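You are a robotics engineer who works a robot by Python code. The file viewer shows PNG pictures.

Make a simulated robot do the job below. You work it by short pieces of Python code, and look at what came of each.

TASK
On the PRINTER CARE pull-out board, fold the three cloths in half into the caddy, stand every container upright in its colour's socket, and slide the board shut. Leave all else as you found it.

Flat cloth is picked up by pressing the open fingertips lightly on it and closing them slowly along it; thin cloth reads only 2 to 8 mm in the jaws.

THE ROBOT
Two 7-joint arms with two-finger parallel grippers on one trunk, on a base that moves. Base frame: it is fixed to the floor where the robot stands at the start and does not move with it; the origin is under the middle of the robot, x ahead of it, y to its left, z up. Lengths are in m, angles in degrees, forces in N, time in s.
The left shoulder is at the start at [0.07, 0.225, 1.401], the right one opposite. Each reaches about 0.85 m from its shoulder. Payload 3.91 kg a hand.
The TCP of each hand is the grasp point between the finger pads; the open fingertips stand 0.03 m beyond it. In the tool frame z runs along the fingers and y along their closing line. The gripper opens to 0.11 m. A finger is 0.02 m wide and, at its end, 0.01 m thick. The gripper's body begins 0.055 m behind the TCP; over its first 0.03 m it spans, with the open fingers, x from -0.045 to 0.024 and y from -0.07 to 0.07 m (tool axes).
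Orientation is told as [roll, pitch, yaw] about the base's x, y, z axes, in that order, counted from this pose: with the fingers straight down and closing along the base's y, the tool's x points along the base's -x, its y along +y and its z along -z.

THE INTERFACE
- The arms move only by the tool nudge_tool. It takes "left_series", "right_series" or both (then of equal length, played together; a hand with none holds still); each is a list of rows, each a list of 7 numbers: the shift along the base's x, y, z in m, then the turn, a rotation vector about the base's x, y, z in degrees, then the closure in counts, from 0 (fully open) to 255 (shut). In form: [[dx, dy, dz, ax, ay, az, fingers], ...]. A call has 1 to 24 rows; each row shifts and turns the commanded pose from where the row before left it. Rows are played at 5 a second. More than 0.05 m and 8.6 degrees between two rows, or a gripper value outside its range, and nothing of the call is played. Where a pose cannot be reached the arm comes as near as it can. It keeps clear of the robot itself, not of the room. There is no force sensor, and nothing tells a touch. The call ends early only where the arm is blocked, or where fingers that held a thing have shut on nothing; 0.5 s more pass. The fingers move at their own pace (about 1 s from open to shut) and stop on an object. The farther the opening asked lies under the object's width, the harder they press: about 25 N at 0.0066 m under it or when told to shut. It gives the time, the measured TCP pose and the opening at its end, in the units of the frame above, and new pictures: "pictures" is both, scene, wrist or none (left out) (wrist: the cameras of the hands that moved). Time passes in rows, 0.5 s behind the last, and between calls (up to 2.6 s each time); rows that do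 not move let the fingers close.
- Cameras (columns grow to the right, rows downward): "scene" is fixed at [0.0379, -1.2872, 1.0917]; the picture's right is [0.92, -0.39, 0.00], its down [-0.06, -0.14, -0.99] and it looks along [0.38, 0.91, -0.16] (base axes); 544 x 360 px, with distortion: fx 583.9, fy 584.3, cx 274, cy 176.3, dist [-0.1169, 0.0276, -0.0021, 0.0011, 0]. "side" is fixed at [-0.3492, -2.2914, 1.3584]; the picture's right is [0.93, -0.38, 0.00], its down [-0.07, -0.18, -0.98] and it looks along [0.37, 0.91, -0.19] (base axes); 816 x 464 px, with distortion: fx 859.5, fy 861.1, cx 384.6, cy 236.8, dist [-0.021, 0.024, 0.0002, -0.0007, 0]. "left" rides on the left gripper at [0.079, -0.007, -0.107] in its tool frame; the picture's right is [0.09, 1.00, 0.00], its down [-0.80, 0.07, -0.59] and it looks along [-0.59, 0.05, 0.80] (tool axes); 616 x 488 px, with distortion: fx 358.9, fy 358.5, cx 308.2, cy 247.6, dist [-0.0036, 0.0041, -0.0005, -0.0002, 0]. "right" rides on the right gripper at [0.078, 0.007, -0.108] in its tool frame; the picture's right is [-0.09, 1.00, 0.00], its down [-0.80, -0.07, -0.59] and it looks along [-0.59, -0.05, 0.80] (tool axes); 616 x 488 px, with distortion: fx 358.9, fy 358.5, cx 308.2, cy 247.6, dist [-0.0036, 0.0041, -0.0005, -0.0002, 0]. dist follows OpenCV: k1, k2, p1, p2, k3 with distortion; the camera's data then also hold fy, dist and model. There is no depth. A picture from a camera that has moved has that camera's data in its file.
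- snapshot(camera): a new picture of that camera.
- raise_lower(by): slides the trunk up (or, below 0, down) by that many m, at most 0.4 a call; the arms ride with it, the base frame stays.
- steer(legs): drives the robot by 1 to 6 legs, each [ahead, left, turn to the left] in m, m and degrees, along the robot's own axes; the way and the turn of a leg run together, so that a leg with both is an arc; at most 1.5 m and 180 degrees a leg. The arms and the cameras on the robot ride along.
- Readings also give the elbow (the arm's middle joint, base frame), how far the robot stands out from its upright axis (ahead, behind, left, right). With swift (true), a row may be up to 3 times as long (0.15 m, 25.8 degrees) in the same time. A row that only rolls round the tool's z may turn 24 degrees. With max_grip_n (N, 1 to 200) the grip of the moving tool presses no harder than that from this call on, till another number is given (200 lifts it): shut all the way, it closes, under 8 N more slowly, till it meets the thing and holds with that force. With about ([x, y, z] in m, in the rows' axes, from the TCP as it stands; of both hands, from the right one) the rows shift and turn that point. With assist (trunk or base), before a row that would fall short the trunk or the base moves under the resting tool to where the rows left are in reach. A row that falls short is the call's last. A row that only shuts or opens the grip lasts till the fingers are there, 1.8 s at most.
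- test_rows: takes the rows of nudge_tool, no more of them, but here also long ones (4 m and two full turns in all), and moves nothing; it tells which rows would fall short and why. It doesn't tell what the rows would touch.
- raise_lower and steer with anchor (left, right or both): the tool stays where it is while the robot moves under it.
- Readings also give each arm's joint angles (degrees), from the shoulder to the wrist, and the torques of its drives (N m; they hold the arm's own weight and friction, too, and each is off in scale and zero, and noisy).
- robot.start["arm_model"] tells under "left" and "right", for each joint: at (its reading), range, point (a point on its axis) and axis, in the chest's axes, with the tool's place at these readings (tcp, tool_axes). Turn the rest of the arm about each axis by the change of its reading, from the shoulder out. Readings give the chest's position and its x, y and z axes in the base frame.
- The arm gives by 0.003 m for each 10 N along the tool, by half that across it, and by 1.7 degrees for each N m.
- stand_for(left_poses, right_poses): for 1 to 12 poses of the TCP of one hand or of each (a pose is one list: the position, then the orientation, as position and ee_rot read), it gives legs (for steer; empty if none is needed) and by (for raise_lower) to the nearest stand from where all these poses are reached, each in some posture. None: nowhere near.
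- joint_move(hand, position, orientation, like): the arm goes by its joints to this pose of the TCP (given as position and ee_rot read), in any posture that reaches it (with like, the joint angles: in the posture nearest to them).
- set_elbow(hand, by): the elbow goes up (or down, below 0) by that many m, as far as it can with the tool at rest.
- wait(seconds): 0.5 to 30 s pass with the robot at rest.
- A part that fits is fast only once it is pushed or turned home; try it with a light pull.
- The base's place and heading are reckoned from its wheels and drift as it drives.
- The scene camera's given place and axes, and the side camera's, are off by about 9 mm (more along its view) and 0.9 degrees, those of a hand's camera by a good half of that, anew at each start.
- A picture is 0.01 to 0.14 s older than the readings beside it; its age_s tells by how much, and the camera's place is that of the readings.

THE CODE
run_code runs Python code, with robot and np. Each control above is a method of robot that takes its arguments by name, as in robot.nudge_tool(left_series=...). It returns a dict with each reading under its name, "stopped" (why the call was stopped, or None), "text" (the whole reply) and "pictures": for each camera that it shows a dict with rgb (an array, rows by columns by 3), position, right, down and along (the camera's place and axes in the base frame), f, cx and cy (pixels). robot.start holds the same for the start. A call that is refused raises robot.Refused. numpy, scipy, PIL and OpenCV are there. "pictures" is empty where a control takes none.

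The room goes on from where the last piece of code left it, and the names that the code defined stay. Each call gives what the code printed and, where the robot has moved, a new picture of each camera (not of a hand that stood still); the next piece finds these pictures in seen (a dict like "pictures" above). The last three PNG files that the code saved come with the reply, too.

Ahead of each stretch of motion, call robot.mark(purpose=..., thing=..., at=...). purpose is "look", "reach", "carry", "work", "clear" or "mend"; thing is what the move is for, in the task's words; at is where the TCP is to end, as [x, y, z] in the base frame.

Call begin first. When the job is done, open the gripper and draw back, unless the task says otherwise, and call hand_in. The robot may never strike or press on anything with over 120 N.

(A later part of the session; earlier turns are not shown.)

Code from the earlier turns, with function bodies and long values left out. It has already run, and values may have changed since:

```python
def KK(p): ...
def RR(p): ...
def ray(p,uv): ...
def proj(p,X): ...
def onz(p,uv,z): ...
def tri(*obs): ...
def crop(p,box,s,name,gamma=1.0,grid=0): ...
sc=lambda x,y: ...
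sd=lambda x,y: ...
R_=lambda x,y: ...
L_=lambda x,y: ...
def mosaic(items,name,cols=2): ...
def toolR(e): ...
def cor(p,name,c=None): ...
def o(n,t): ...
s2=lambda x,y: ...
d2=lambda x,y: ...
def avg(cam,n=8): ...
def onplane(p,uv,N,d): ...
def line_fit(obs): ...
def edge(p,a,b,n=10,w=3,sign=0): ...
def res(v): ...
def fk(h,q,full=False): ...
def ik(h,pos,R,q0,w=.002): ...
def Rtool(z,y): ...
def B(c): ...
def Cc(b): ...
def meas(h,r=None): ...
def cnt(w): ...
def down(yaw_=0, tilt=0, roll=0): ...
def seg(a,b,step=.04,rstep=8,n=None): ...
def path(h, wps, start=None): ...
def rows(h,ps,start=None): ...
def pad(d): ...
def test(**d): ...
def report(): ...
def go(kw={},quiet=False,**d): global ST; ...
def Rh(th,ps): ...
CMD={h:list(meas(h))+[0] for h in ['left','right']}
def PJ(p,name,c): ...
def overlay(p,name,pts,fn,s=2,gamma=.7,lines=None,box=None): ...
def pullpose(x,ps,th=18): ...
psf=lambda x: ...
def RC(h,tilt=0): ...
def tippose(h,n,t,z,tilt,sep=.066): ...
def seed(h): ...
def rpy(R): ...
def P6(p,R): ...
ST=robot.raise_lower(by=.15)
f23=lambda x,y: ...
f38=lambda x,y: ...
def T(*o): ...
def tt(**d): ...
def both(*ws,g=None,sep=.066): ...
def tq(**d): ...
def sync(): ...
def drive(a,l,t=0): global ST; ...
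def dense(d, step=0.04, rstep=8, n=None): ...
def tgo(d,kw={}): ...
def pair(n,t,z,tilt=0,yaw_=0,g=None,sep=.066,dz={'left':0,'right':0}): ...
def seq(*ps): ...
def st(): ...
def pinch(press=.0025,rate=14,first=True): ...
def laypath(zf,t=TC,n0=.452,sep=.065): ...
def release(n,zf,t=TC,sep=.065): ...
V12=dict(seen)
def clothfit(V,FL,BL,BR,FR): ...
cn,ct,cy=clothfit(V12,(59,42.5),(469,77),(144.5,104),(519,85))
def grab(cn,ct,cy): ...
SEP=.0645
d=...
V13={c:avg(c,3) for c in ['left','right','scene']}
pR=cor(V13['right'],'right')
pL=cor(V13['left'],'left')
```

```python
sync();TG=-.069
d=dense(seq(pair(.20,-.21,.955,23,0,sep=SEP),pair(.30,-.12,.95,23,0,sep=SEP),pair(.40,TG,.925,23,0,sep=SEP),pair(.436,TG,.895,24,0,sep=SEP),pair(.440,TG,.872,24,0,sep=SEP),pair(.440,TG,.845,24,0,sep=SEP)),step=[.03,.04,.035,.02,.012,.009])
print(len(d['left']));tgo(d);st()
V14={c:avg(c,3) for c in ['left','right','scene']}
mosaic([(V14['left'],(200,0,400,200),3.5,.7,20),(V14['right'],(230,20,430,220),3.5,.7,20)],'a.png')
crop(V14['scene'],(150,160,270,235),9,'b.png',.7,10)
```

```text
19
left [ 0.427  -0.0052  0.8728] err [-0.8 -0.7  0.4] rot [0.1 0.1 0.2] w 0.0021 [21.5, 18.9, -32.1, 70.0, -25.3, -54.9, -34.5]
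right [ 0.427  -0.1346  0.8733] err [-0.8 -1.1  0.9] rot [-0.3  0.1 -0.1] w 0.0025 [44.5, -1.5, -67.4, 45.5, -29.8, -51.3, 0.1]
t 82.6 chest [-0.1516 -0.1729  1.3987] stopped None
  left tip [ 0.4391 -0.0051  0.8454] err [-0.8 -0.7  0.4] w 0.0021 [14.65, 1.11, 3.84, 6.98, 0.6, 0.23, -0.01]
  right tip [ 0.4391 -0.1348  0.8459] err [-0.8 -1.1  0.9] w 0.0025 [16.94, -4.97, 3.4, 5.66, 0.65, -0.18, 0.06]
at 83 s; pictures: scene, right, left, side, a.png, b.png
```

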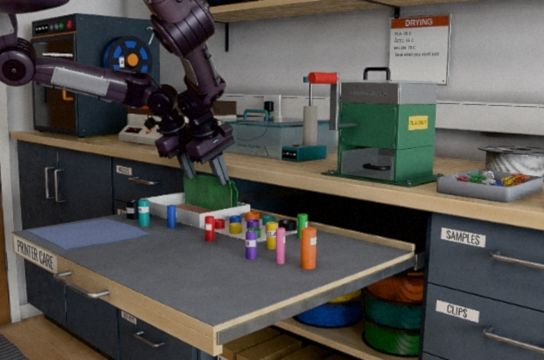

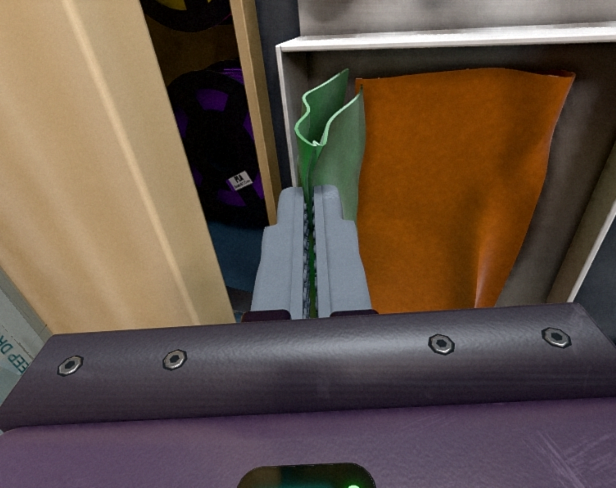

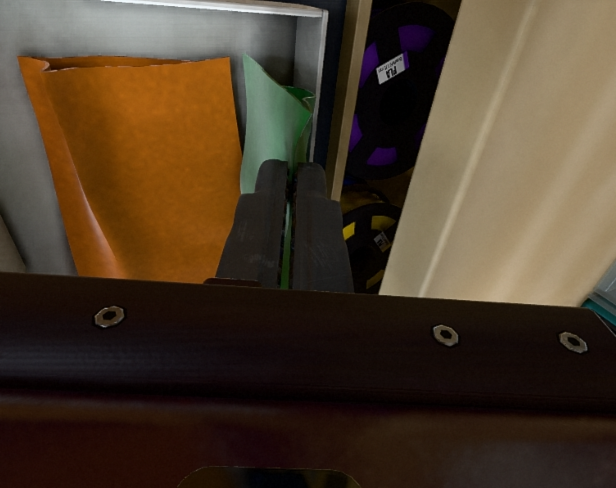

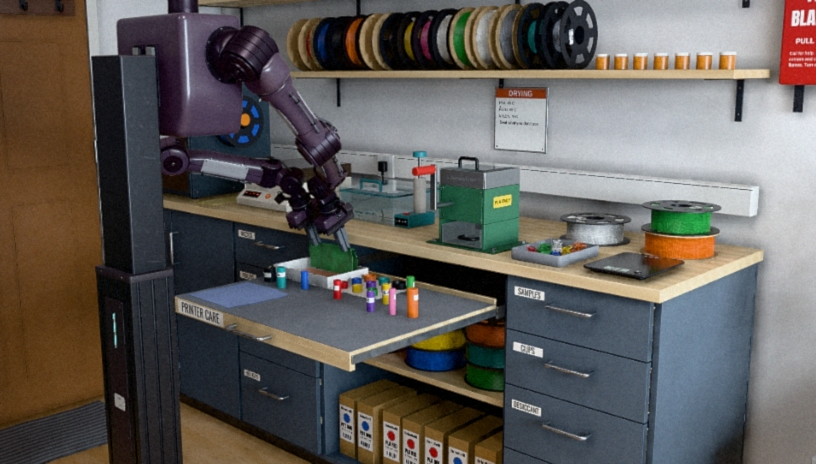

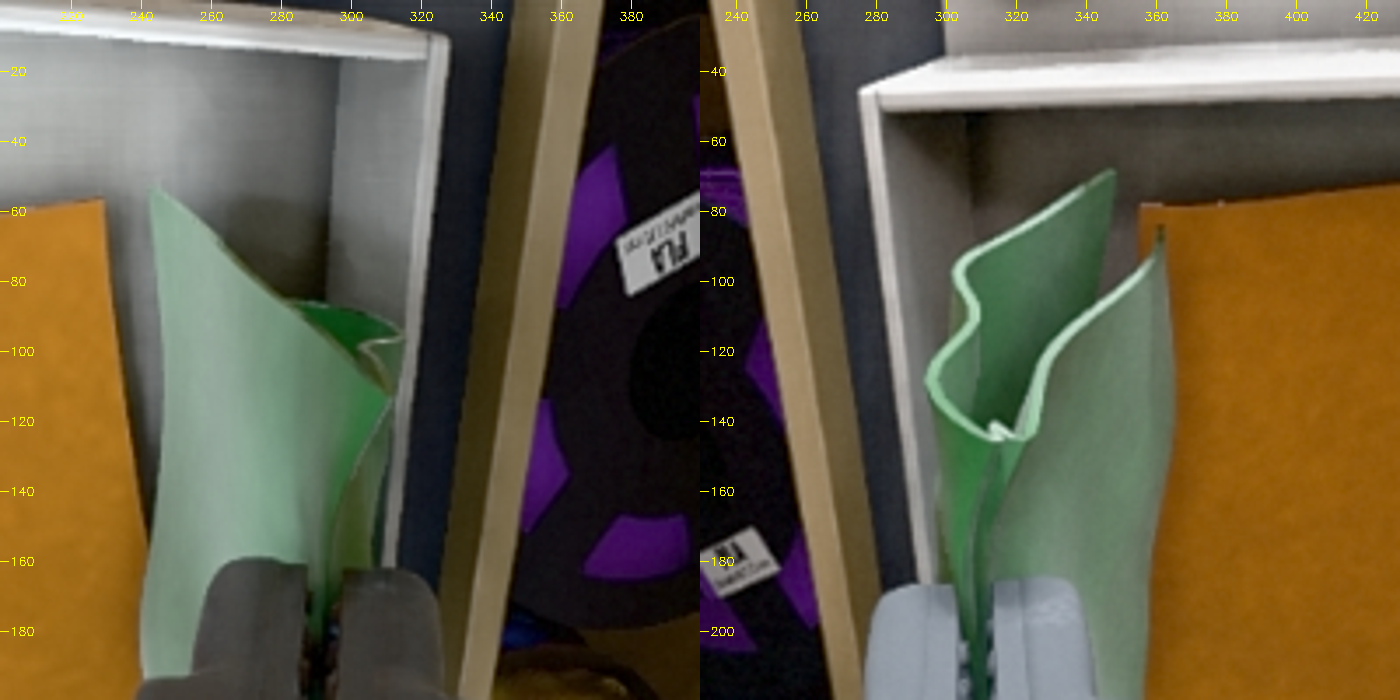

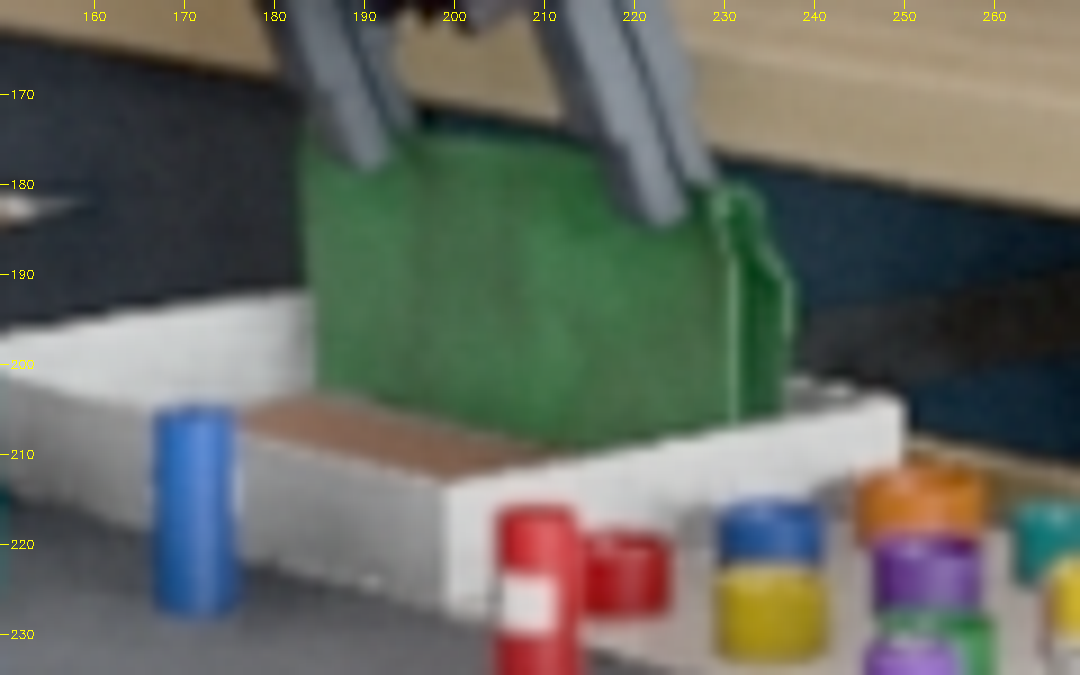

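```python
W=[(.432,.838,23),(.417,.826,22),(.400,.812,21),(.384,.796,20),(.369,.781,20)]
d=dense(seq(*[pair(n,TG,z,tl,0,sep=SEP) for n,z,tl in W]),step=.013)
robot.mark(purpose='work',thing='green cloth',at=list(B(d['right'][-1][0])))
tgo(d);st()
V15={c:avg(c,3) for c in ['left','right']}
mosaic([(V15['left'],(230,20,510,300),2.5,.7,20),(V15['right'],(90,50,370,330),2.5,.7,20)],'a.png')
```

```text
left [ 0.3577 -0.0042  0.8093] err [-1.   0.3  0.1] rot [0.2 0.1 0.2] w 0.0021 [14.3, 21.1, -36.4, 70.7, -20.9, -51.5, -33.6]
right [ 0.3578 -0.1341  0.8101] err [-0.9 -0.6  0.9] rot [-0.5 -0.   0. ] w 0.0025 [37.4, -0.5, -72.0, 47.0, -25.7, -50.3, 1.2]
t 85.3 chest [-0.1523 -0.1726  1.3987] stopped None
  left tip [ 0.3679 -0.0041  0.7811] err [-1.   0.3  0.1] w 0.0021 [12.26, 1.4, 3.47, 6.57, 0.53, 0.07, 0.04]
  right tip [ 0.3681 -0.1343  0.7819] err [-0.9 -0.6  0.9] w 0.0025 [14.54, -5.39, 2.78, 5.76, 0.54, -0.19, 0.06]
at 85 s; pictures: scene, right, left, side, a.png
```

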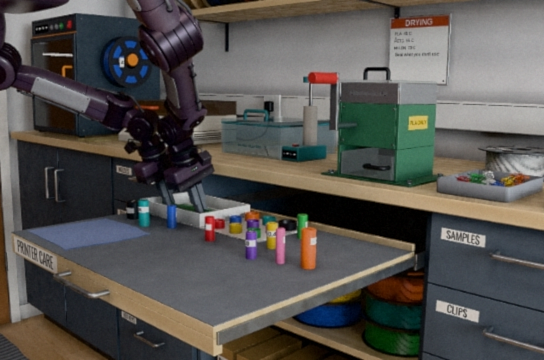

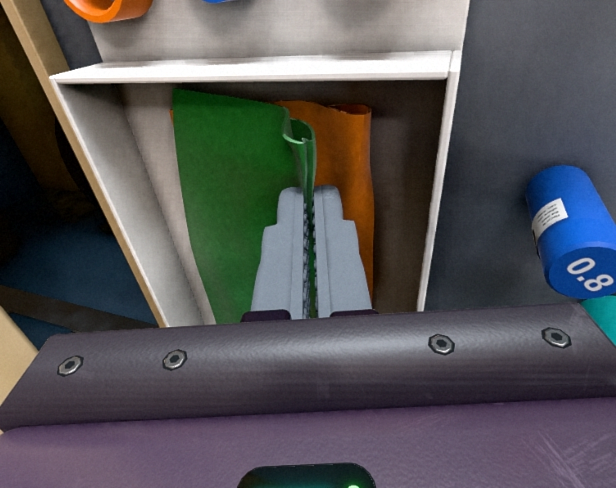

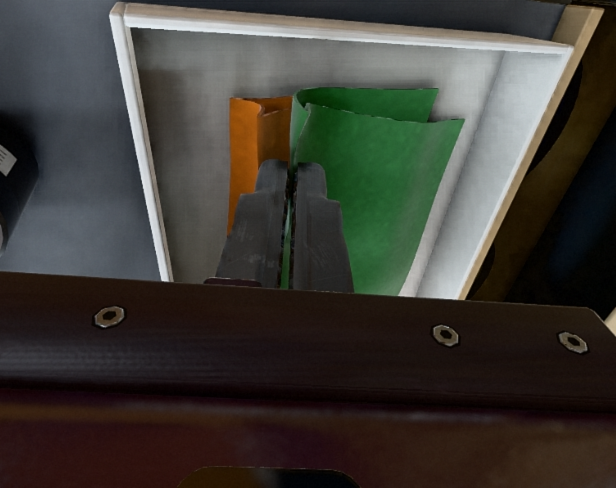

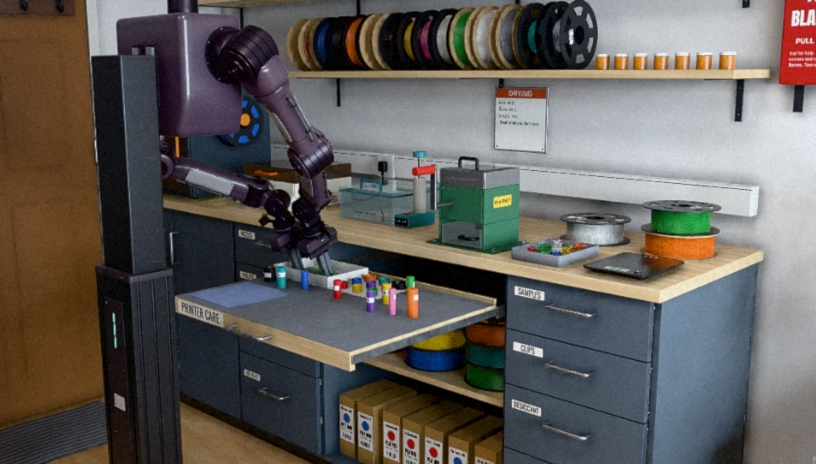

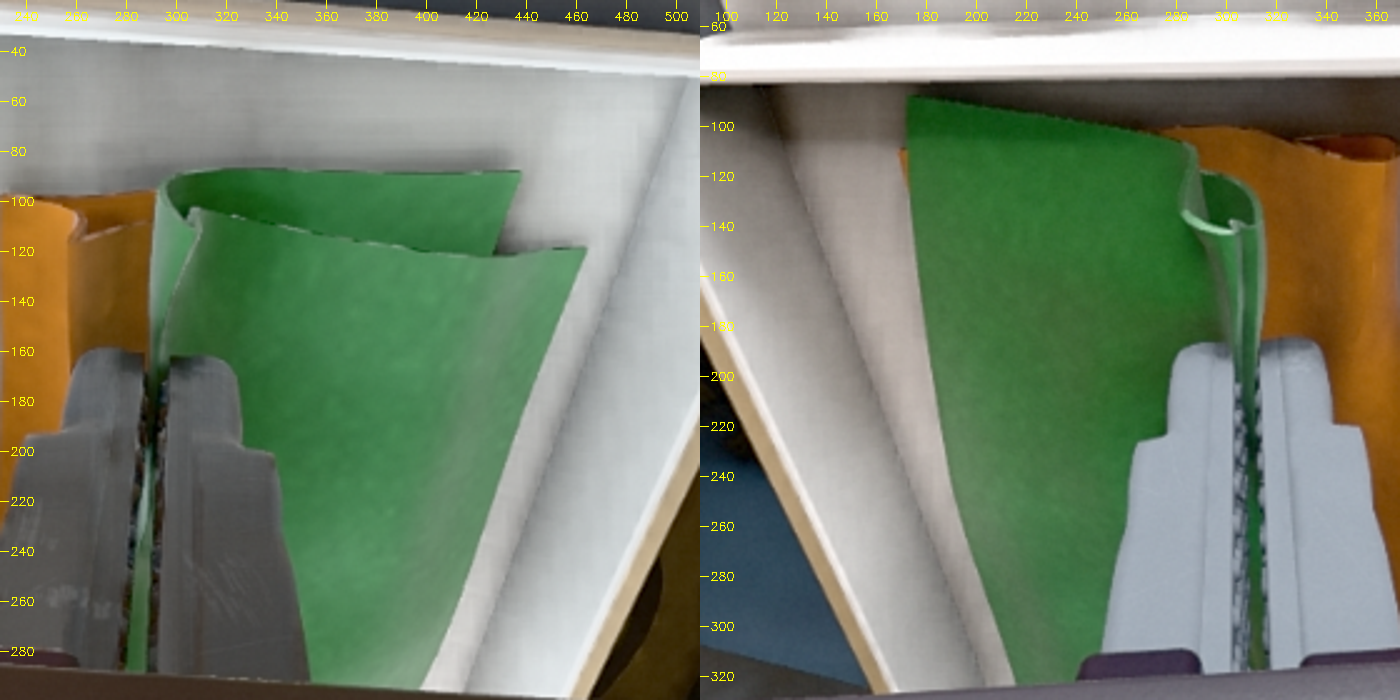

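```python
pL=cor(V15['left'],'left');pR=cor(V15['right'],'right')
for n,p,u in [('bottomL',pL,(437,88)),('topL',pL,(463.5,118.5)),('topR',pR,(173,88)),('orangeR',pR,(170,109))]: print(n,Cc(onz(p,u,.769)))
```

```text
bottomL [0.4356 0.0305 0.769 ]
topL [0.4554 0.0175 0.769 ]
topR [ 0.4342 -0.1811  0.769 ]
orangeR [ 0.4393 -0.1721  0.769 ]
at 85 s; pictures: none, as the robot has not moved
```

```python
robot.mark(purpose='clear',thing='green cloth',at=list(B([.35,-.134,.85])))
g=cnt(.02)
d=seq(*[pair(n,TG,z,tl,0,sep=SEP,g=g) for n,z,tl in [(.368,.783,19),(.367,.784,18),(.366,.785,18),(.364,.792,18),(.361,.803,18),(.361,.82,18)]])
tgo(d);st()
V16={c:avg(c,3) for c in ['left','right']}
mosaic([(V16['left'],(200,0,480,280),2.5,.7,20),(V16['right'],(130,30,410,310),2.5,.7,20)],'a.png')
```

```text
left [ 0.3518 -0.005   0.8494] err [ 0.1 -0.5  0.9] rot [-0.3 -0.1  0.2] w 0.0202 [11.7, 21.4, -29.7, 79.2, -30.1, -58.8, -30.1]
right [ 0.3508 -0.1346  0.8494] err [-1.  -1.1  0.9] rot [-0.2 -0.3  0. ] w 0.0195 [36.3, 3.2, -66.0, 57.7, -34.2, -57.7, 4.5]
t 87.7 chest [-0.1525 -0.1727  1.3987] stopped None
  left tip [ 0.3611 -0.0051  0.8209] err [ 0.1 -0.5  0.9] w 0.0202 [12.14, 1.65, 3.24, 6.71, 0.56, 0.09, -0.01]
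  right tip [ 0.3602 -0.1347  0.8209] err [-1.  -1.1  0.9] w 0.0195 [15.45, -5.56, 3.71, 6.16, 0.51, -0.03, -0.03]
at 88 s; pictures: scene, right, left, side, a.png
```

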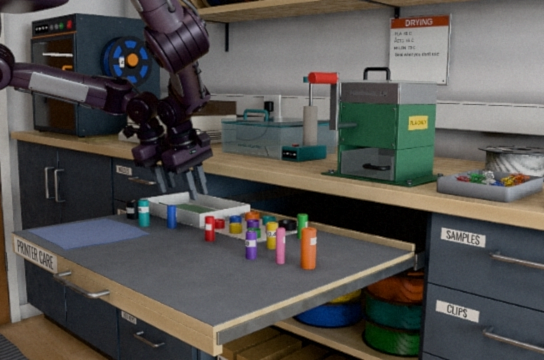

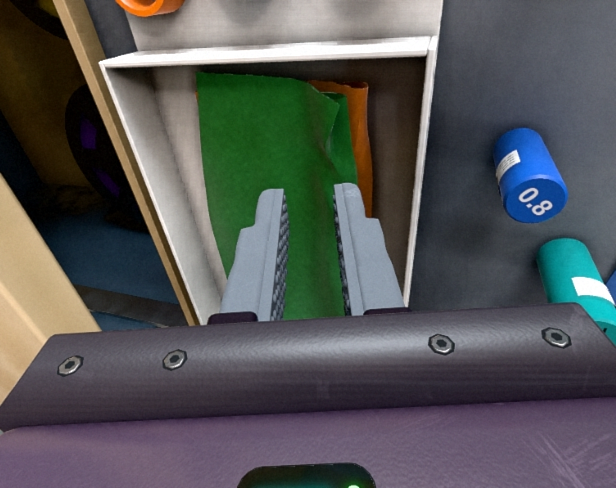

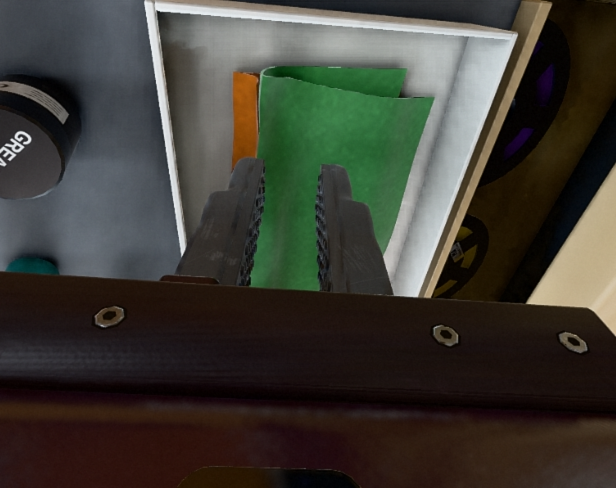

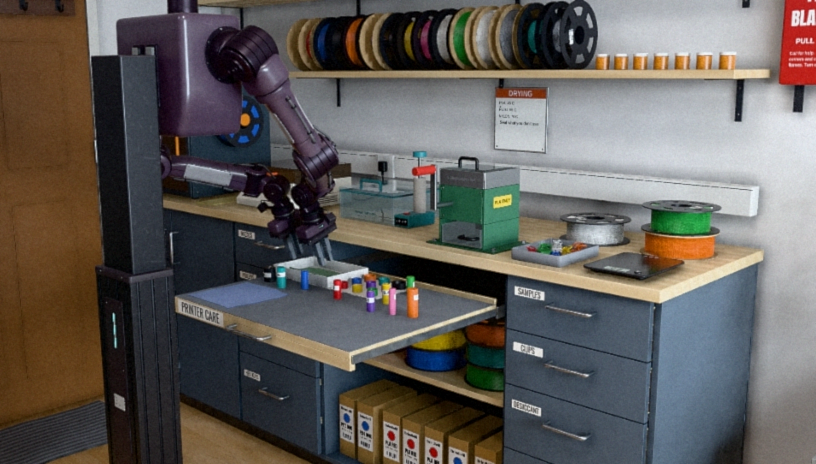

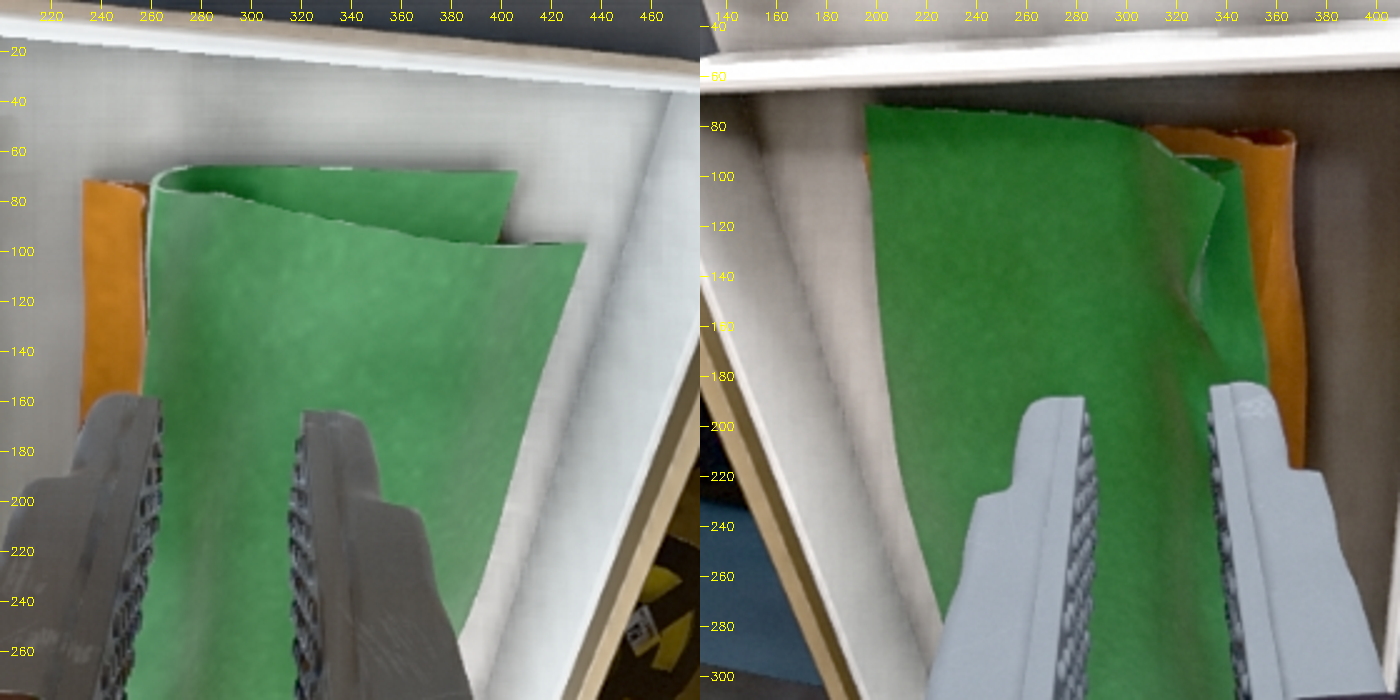

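```python
sync()
def L1(n,t,z,tl=18,g=None): 
    R=RC('left',tl);return [np.array([n,t,z])-.03*R[:,2],R,CMD['left'][2] if g is None else g]
robot.mark(purpose='work',thing='green cloth',at=list(B(L1(.41,0,.775)[0])))
d=dense({'left':[L1(.405,-.010,.805),L1(.425,-.012,.787),L1(.427,-.012,.778)]},step=[.025,.015,.006])
tgo(d);st()
e0=meas('left')[0][2]-CMD['left'][0][2];zt=.778
for k in range(4):
    zt-=.0017
    go(quiet=True,left=[L1(.427,-.012,zt)]);e=meas('left')[0][2]-CMD['left'][0][2];print(zt,e-e0,ST['left_joint torques'])
    if e-e0>.0006: break
```

```text
left [ 0.4179 -0.0124  0.8067] err [ 0.2 -0.4  0.2] rot [ 0.4  0.2 -0.2] w 0.0202 [26.4, 13.2, -35.7, 51.9, -23.6, -48.9, -37.3]
right [ 0.3509 -0.1345  0.8496] err [0.1 0.1 0.2] rot [0. 0. 0.] w 0.0195 [36.3, 3.3, -66.0, 57.9, -34.2, -57.8, 4.5]
t 89.2 chest [-0.152  -0.1728  1.3987] stopped None
  left tip [ 0.4271 -0.0122  0.7781] err [ 0.2 -0.4  0.2] w 0.0202 [14.43, 0.02, 2.51, 6.62, 0.65, 0.24, 0.02]
  right tip [ 0.3603 -0.1346  0.8211] err [0.1 0.1 0.2] w 0.0195 [14.9, -5.46, 3.53, 6.12, 0.51, -0.11, -0.01]
0.7763 -0.0007999999999999119 [15.17, 0.34, 2.97, 6.41, 0.6, 0.14, -0.02]
0.7746 -9.999999999987796e-05 [14.91, 0.38, 2.93, 6.5, 0.59, 0.06, -0.01]
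0.7728999999999999 0.0008000000000001339 [14.04, -0.33, 2.18, 6.24, 0.43, 0.19, 0.06]
at 91 s; pictures: scene, left, side
```

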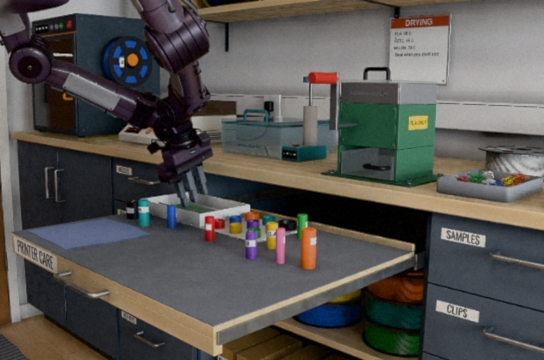

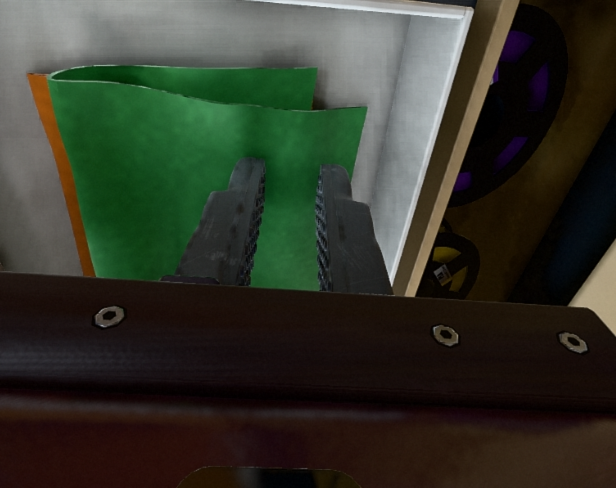

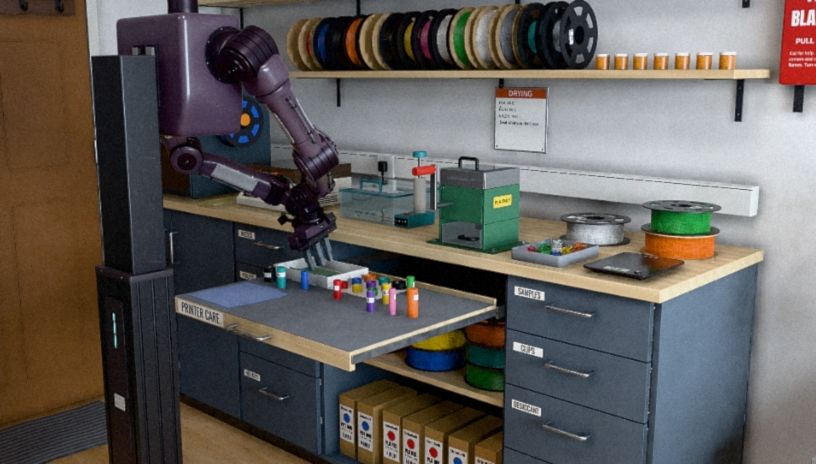

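```python
def corners_(p,us,z=.769): return [np.round(Cc(onz(cor(p,'left'),u,z))[:2],4) for u in us]
print(corners_(seen['left'],[(317,68),(368,106),(28,73),(50,75)]))
go(**dense({'left':[L1(.427-.012,-.012+.008,zt)]},step=.004));st()
```

```text
[array([0.4361, 0.03  ]), array([0.4581, 0.0174]), array([0.3509, 0.0264]), array([0.3561, 0.026 ])]
left [ 0.4059 -0.0051  0.8023] err [ 0.2 -1.1  0.9] rot [ 0.3  0.1 -0.2] w 0.0197 [24.1, 14.9, -35.6, 54.8, -23.6, -48.7, -36.7]
right [ 0.3509 -0.1349  0.8494] err [ 0.2 -0.3  0. ] rot [0. 0. 0.] w 0.0195 [36.3, 3.3, -66.0, 57.8, -34.2, -57.7, 4.5]
t 92.0 chest [-0.1521 -0.1731  1.3987] stopped None
  left tip [ 0.4151 -0.005   0.7738] err [ 0.2 -1.1  0.9] w 0.0197 [11.86, 2.09, 2.62, 5.62, 0.27, -0.25, 0.02]
  right tip [ 0.3604 -0.135   0.8209] err [ 0.2 -0.3  0. ] w 0.0195 [14.92, -5.3, 3.38, 6.11, 0.52, -0.1, 0.02]
at 92 s; pictures: scene, left, side
```

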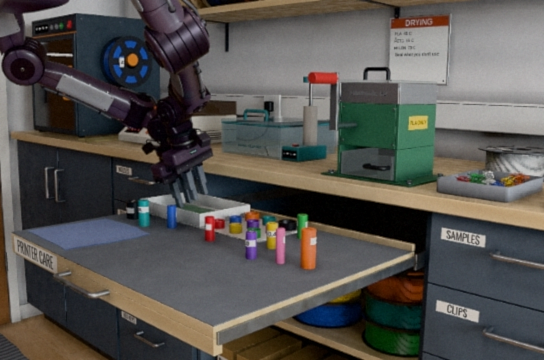

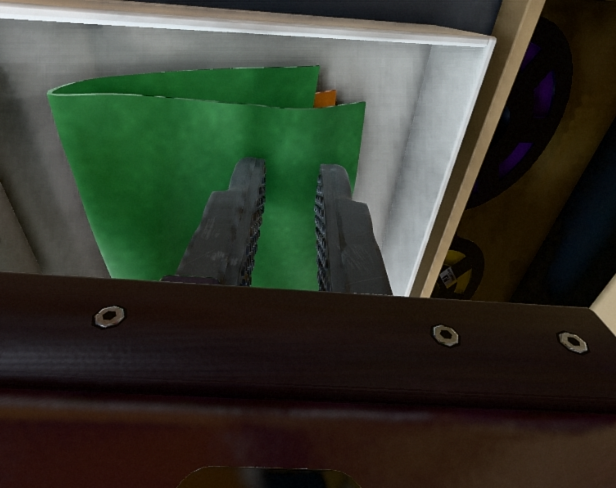

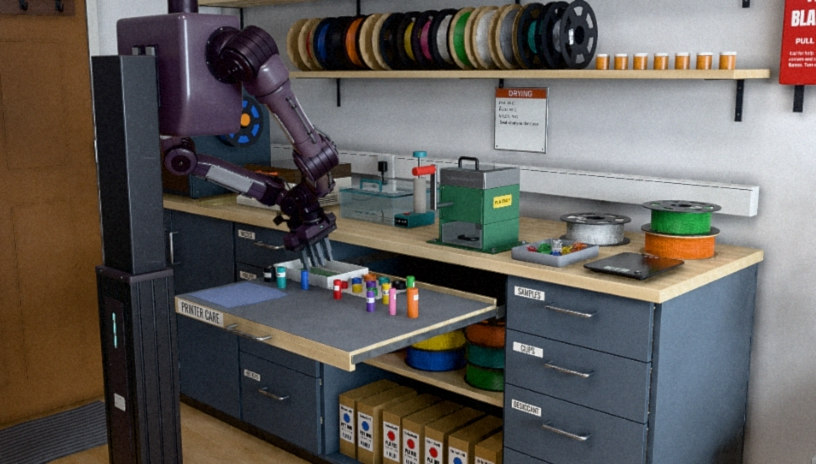

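```python
robot.mark(purpose='reach',thing='blue cloth',at=list(B([.104,-.124,.79])))
g=cnt(.05)
p1=pair(.385,-.069,.83,18,0,sep=.065);p1['left']=L1(.412,-.004,.805);p1['right']=[CMD['right'][0]+[0,0,.015],CMD['right'][1],CMD['right'][2]]
d=dense(seq(p1,pair(.35,-.068,.87,17,0,g=cnt(.03))),step=[.016,.03])
tgo(d)
V17={c:avg(c,3) for c in ['left','right']}
mosaic([(V17['left'],(180,0,460,280),2.5,.7,20),(V17['right'],(130,30,410,310),2.5,.7,20)],'a.png')
d=dense(seq(pair(.2,-.062,.865,13,0,g=g),pair(.106,-.058,.825,6,-1.5,g=g)))
tgo(d);st()
```

```text
left [ 0.3411 -0.0023  0.8986] err [-0.2 -0.3 -0.1] rot [ 0.3 -0.1 -0.1] w 0.0302 [7.9, 19.3, -20.4, 89.0, -40.8, -68.2, -27.5]
right [ 0.3419 -0.1331  0.8982] err [ 0.7  0.9 -0.5] rot [-0.2  0.3  0.1] w 0.0298 [34.6, 4.5, -57.9, 67.1, -46.7, -66.0, 10.3]
t 93.7 chest [-0.1522 -0.1727  1.399 ] stopped None
left [0.1045 0.0083 0.8554] err [-0.1  0.2  0.6] rot [ 0.4 -0.  -0.2] w 0.0496 [-23.9, 34.4, -23.7, 112.7, -36.8, -66.0, -18.6]
right [ 0.1016 -0.1237  0.8556] err [0.5 0.2 0.8] rot [-0.2  0.4 -0.2] w 0.05 [9.8, 11.1, -63.8, 90.5, -48.7, -78.7, 23.7]
t 95.7 chest [-0.1547 -0.1725  1.399 ] stopped None
  left tip [0.1076 0.0084 0.8256] err [-0.1  0.2  0.6] w 0.0496 [2.26, 3.01, 2.25, 6.82, 0.18, -0.08, 0.06]
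  right tip [ 0.1045 -0.1239  0.8257] err [0.5 0.2 0.8] w 0.05 [5.79, -6.08, 1.37, 7.68, 0.04, -0.23, 0.0]
at 96 s; pictures: scene, right, left, side, a.png
```

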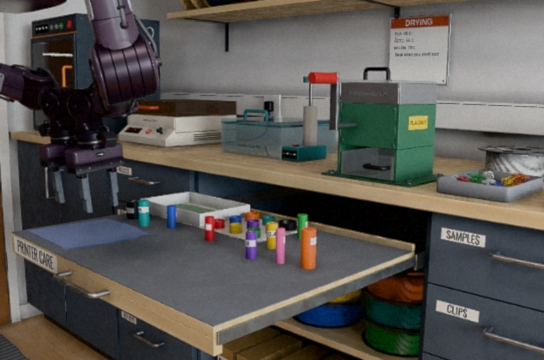

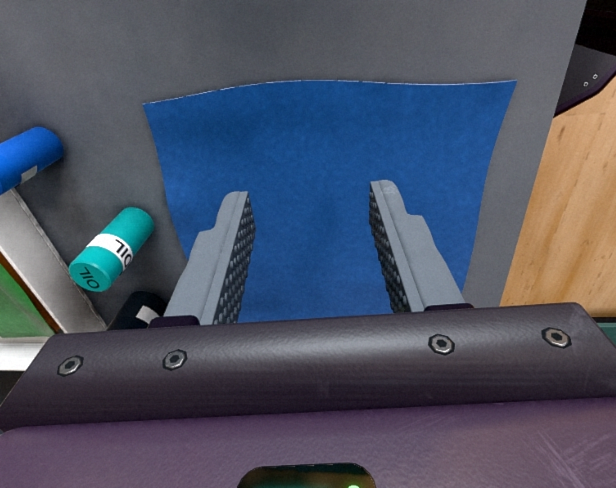

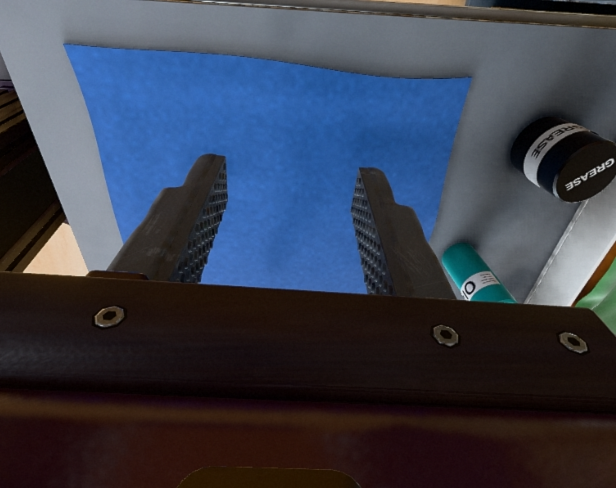

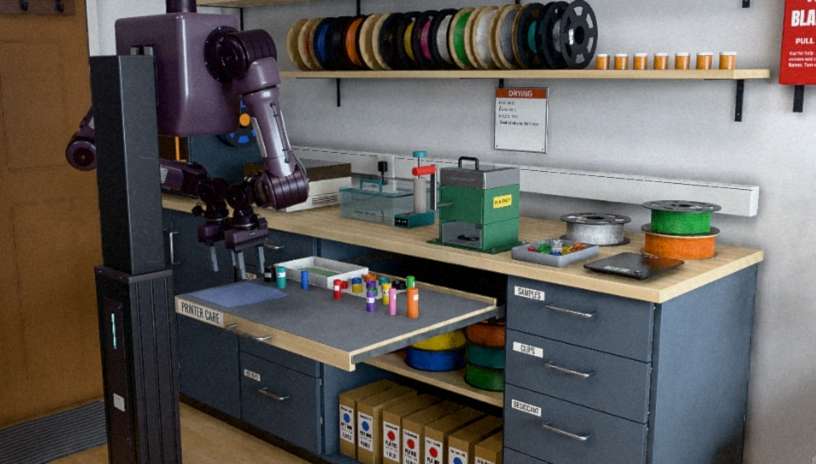

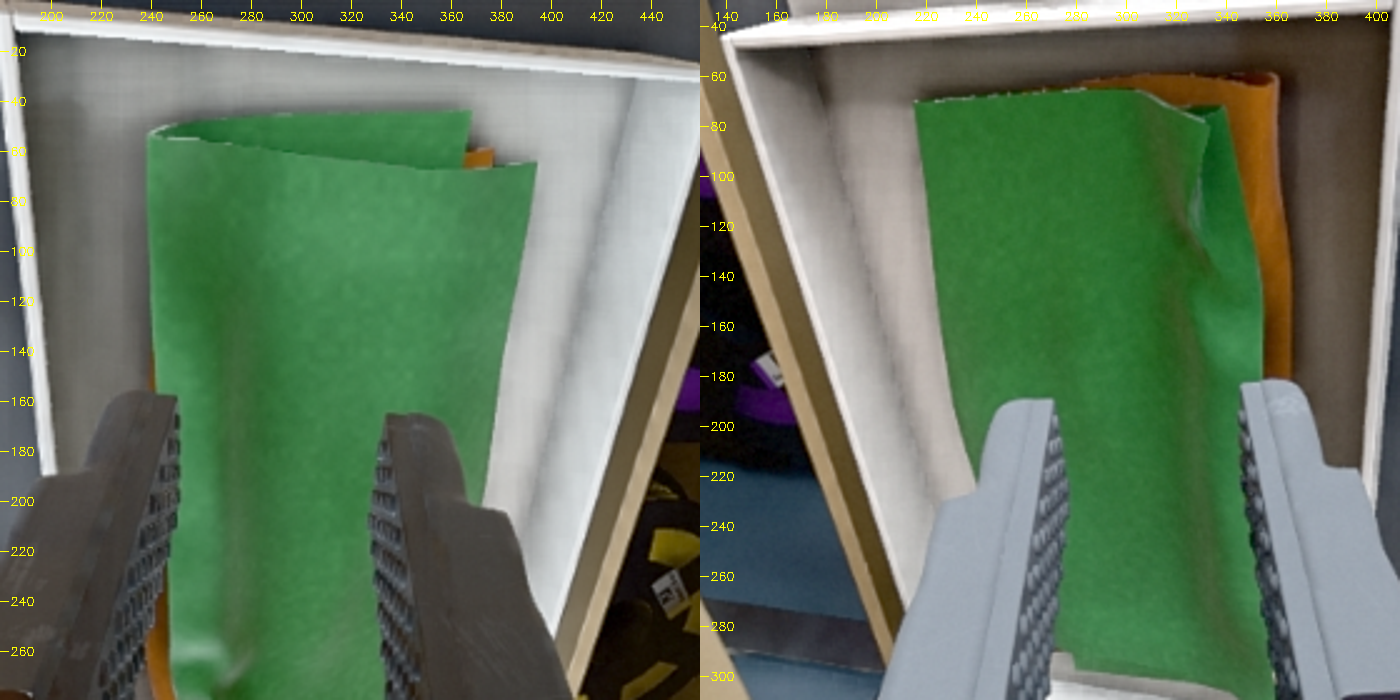

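```python
V18=dict(seen)
cn,ct,cy=clothfit(V18,(64,44),(472,76),(143,103.5),(516,80))
sync()
d=dense(seq(pair(cn,ct,.795,0,cy),pair(cn,ct,.772,0,cy),pair(cn,ct,.764,0,cy),pair(cn,ct,.7582,0,cy)),step=[.02,.014,.01,.004])
tgo(d);st()
if all(.0015<meas(h)[0][2]-CMD[h][0][2]<.006 for h in CMD):
    robot.mark(purpose='work',thing='blue cloth',at=list(B(CMD['right'][0])))
    go(kw=dict(max_grip_n=15),**seq(pair(cn,ct,.7582,0,cy,g=255)));st()
```

```text
[[ 0.0108  0.0459  0.761 ]
 [ 0.206   0.0399  0.761 ]
 [ 0.2014 -0.1596  0.761 ]
 [ 0.0064 -0.153   0.761 ]]
[ 0.1062 -0.0567  0.761 ] -1.5715668915691845
left [0.1073 0.0089 0.7913] err [-0.7 -0.3  3.1] rot [ 0.1 -0.  -0.2] w 0.0496 [-16.7, 28.8, -26.5, 96.4, -37.6, -62.4, -22.2]
right [ 0.1044 -0.1226  0.7913] err [0.  0.1 3.1] rot [ 0.4 -0.1 -0.1] w 0.05 [13.5, 8.1, -66.9, 74.9, -42.7, -66.7, 18.2]
t 97.4 chest [-0.1565 -0.1733  1.3995] stopped None
  left tip [0.1073 0.009  0.7613] err [-0.7 -0.3  3.1] w 0.0496 [2.61, 2.41, 0.81, 3.57, 0.33, 0.44, -0.06]
  right tip [ 0.1045 -0.1224  0.7613] err [0.  0.1 3.1] w 0.05 [5.44, -4.43, 0.44, 4.38, -0.09, 0.34, 0.0]
left [0.1062 0.0071 0.7913] err [-1.8 -2.1  3.1] rot [-0.2  0.  -0.1] w 0.0023 [-16.8, 28.6, -26.4, 96.5, -37.9, -62.5, -22.0]
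right [ 0.1037 -0.1206  0.7914] err [-0.6  2.1  3.2] rot [ 0.4 -0.3 -0. ] w 0.0027 [13.6, 7.9, -67.2, 74.9, -42.3, -66.8, 18.1]
t 100.9 chest [-0.1572 -0.173   1.3991] stopped None
  left tip [0.1062 0.007  0.7613] err [-1.8 -2.1  3.1] w 0.0023 [4.06, 3.8, 2.82, 3.98, 0.81, 0.12, -0.01]
  right tip [ 0.1039 -0.1204  0.7614] err [-0.6  2.1  3.2] w 0.0027 [5.98, -2.16, 1.07, 4.37, 0.01, -0.71, 0.09]
at 101 s; pictures: scene, right, left, side
```

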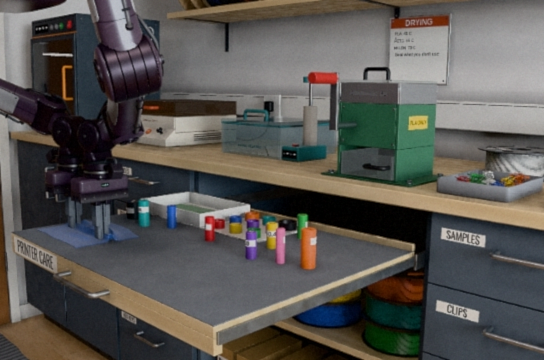

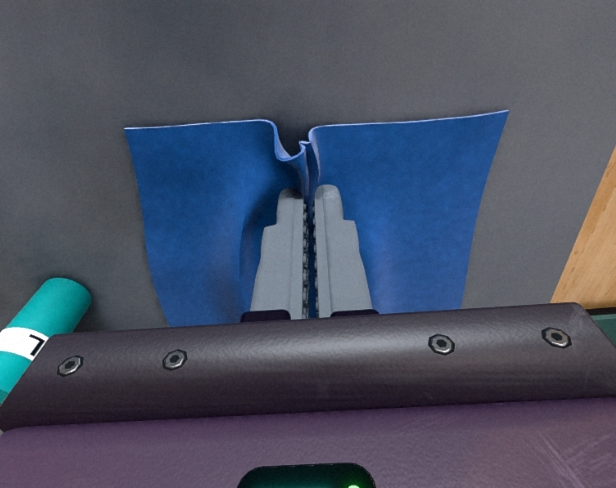

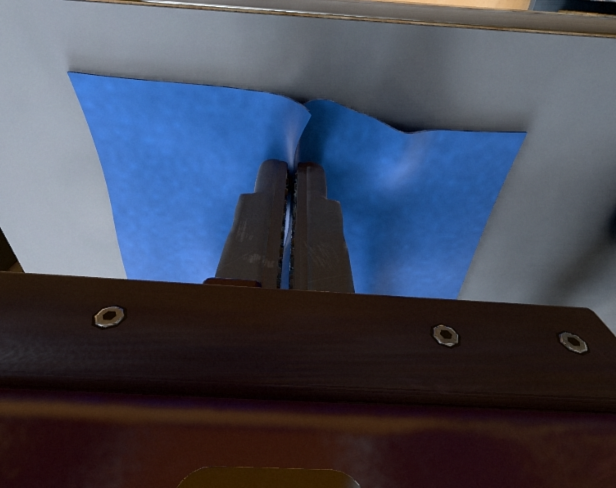

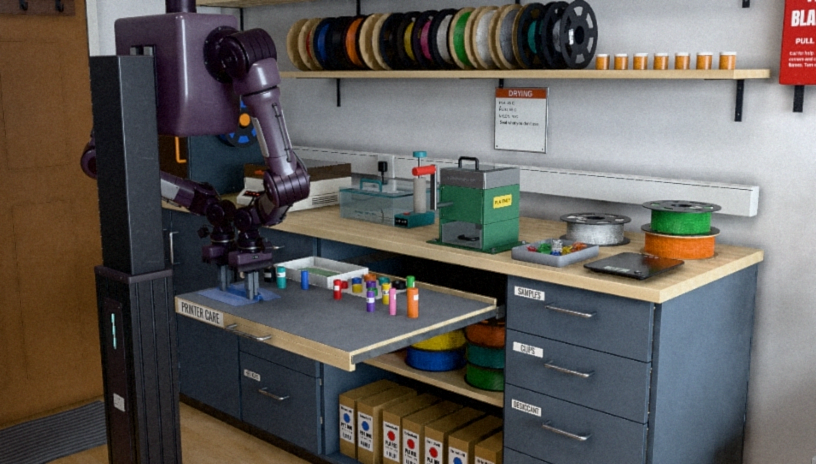

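```python
robot.mark(purpose='carry',thing='blue cloth',at=list(B([.43,-.14,.92])))
SEP=.0635;c0=.105;TB=-.069
d=dense(seq(pair(c0,ct,.785,0,cy,sep=SEP),pair(.107,ct,.84,6,cy,sep=SEP),pair(.12,ct,.895,14,0,sep=SEP),pair(.15,ct-.003,.94,21,0,sep=SEP),pair(.21,-.063,.955,23,0,sep=SEP),pair(.31,TB,.95,23,0,sep=SEP),pair(.40,TB,.925,23,0,sep=SEP),pair(.428,TB,.905,24,0,sep=SEP)),step=[.012,.02,.03,.03,.035,.04,.035,.02])
print(len(d['left']));tgo(d,kw=dict(max_grip_n=25));st()
V19={c:avg(c,4) for c in ['left','right','scene']}
mosaic([(V19['left'],(200,0,400,200),3.5,.7,20),(V19['right'],(230,20,430,220),3.5,.7,20)],'a.png')
crop(V19['scene'],(150,140,270,225),9,'b.png',.6,10)
```

```text
20
left [ 0.4156 -0.0049  0.9318] err [-0.2  0.6 -0.6] rot [0.1 0.3 0.1] w 0.0021 [17.6, 18.6, -23.4, 82.4, -34.9, -64.8, -31.6]
right [ 0.4163 -0.1318  0.9307] err [ 0.5  0.7 -1.7] rot [ 0.1 -0.2  0.2] w 0.0025 [42.6, 3.0, -60.5, 60.6, -38.7, -61.5, 4.0]
t 106.0 chest [-0.1516 -0.1727  1.399 ] stopped None
  left tip [ 0.4277 -0.0049  0.9043] err [-0.2  0.6 -0.6] w 0.0021 [13.28, 1.14, 3.74, 7.51, 0.58, 0.19, 0.06]
  right tip [ 0.4286 -0.1317  0.9033] err [ 0.5  0.7 -1.7] w 0.0025 [17.22, -4.68, 3.73, 6.87, 0.73, -0.11, 0.04]
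at 107 s; pictures: scene, right, left, side, a.png, b.png
```

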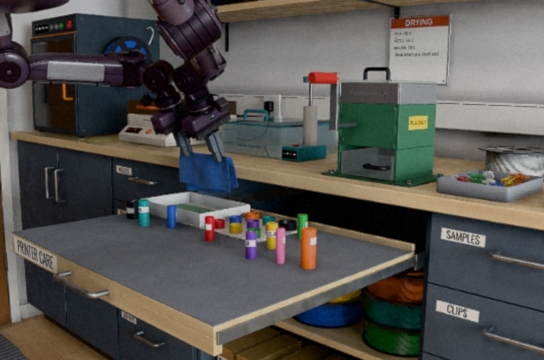

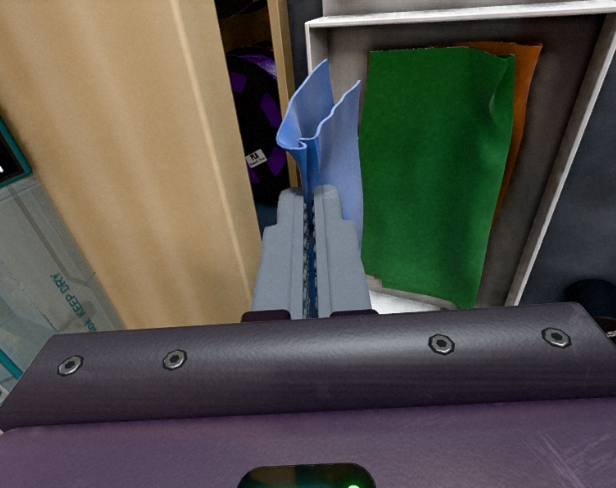

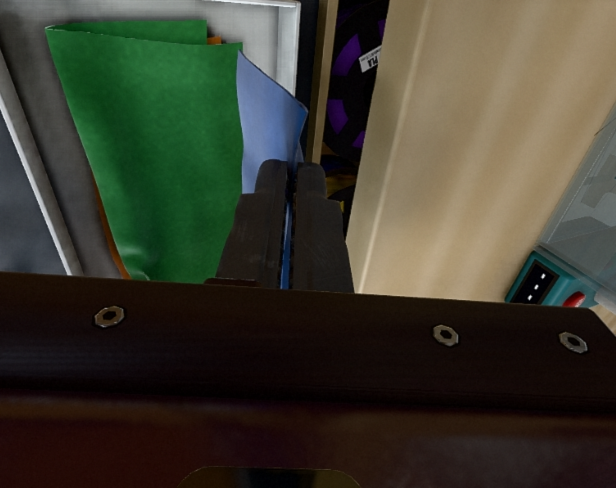

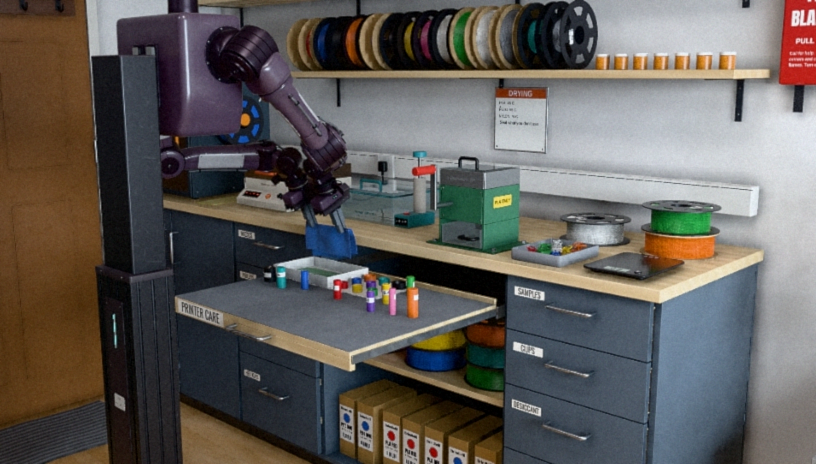

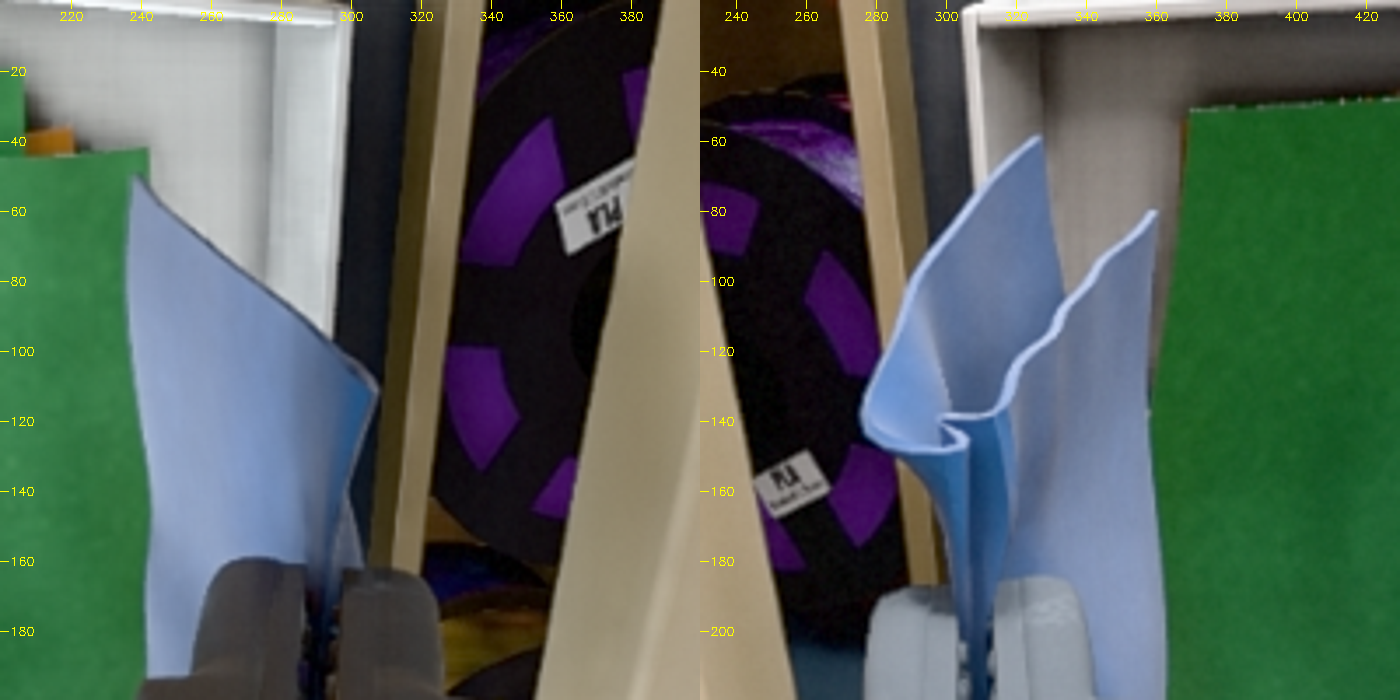

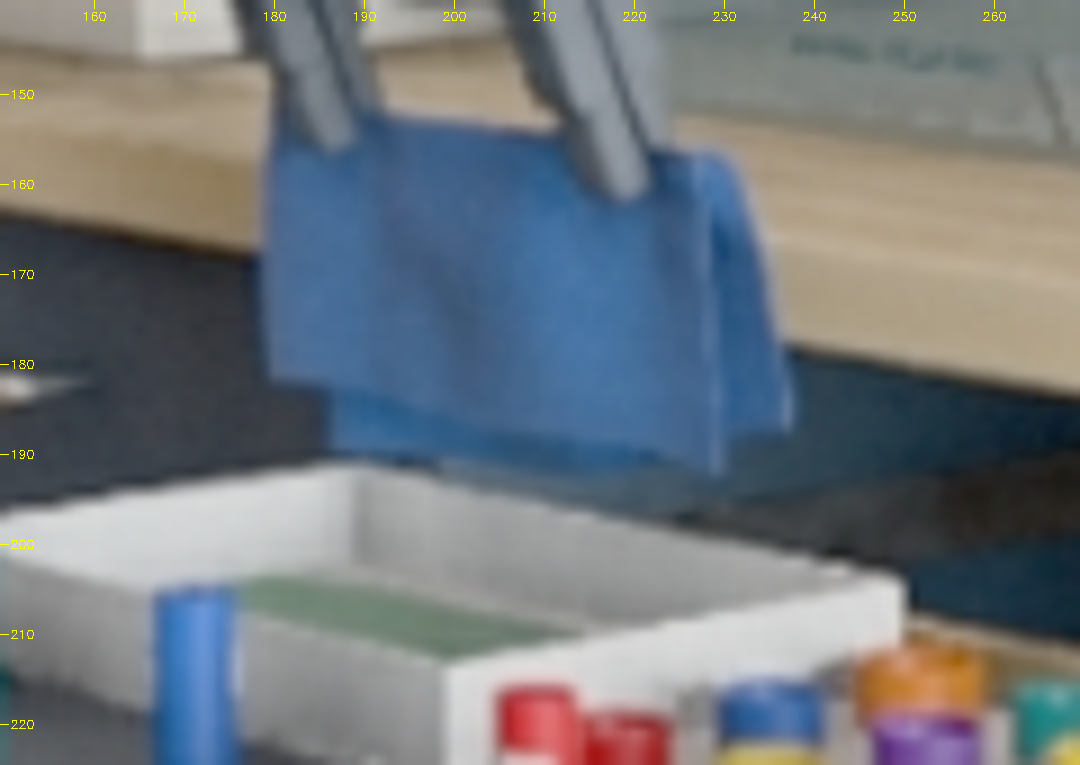

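```python
W=[(.435,.878,24),(.437,.848,24),(.430,.841,23),(.415,.830,22),(.398,.817,21),(.381,.801,20),(.364,.786,20)]
d=dense(seq(*[pair(n,TB,z,tl,0,sep=SEP) for n,z,tl in W]),step=.013)
robot.mark(purpose='work',thing='blue cloth',at=list(B(d['right'][-1][0])))
tgo(d);st()
V20={c:avg(c,3) for c in ['left','right']}
mosaic([(V20['left'],(200,20,480,300),2.5,.7,20),(V20['right'],(110,50,390,330),2.5,.7,20)],'a.png')
```

```text
left [ 0.3534 -0.0055  0.8139] err [-0.4  0.  -0.3] rot [0.2 0.1 0. ] w 0.0021 [12.7, 21.0, -35.1, 72.8, -20.5, -52.7, -34.9]
right [ 0.3538 -0.1311  0.8128] err [ 0.1  1.4 -1.4] rot [0.1 0.  0.3] w 0.0025 [36.6, 0.1, -71.2, 48.8, -25.4, -51.0, 0.6]
t 110.7 chest [-0.1525 -0.1726  1.3986] stopped None
  left tip [ 0.3636 -0.0054  0.7857] err [-0.4  0.  -0.3] w 0.0021 [11.31, 1.46, 3.43, 6.77, 0.57, 0.15, 0.01]
  right tip [ 0.3641 -0.131   0.7846] err [ 0.1  1.4 -1.4] w 0.0025 [14.76, -5.49, 2.92, 6.02, 0.6, -0.11, -0.01]
at 111 s; pictures: scene, right, left, side, a.png
```

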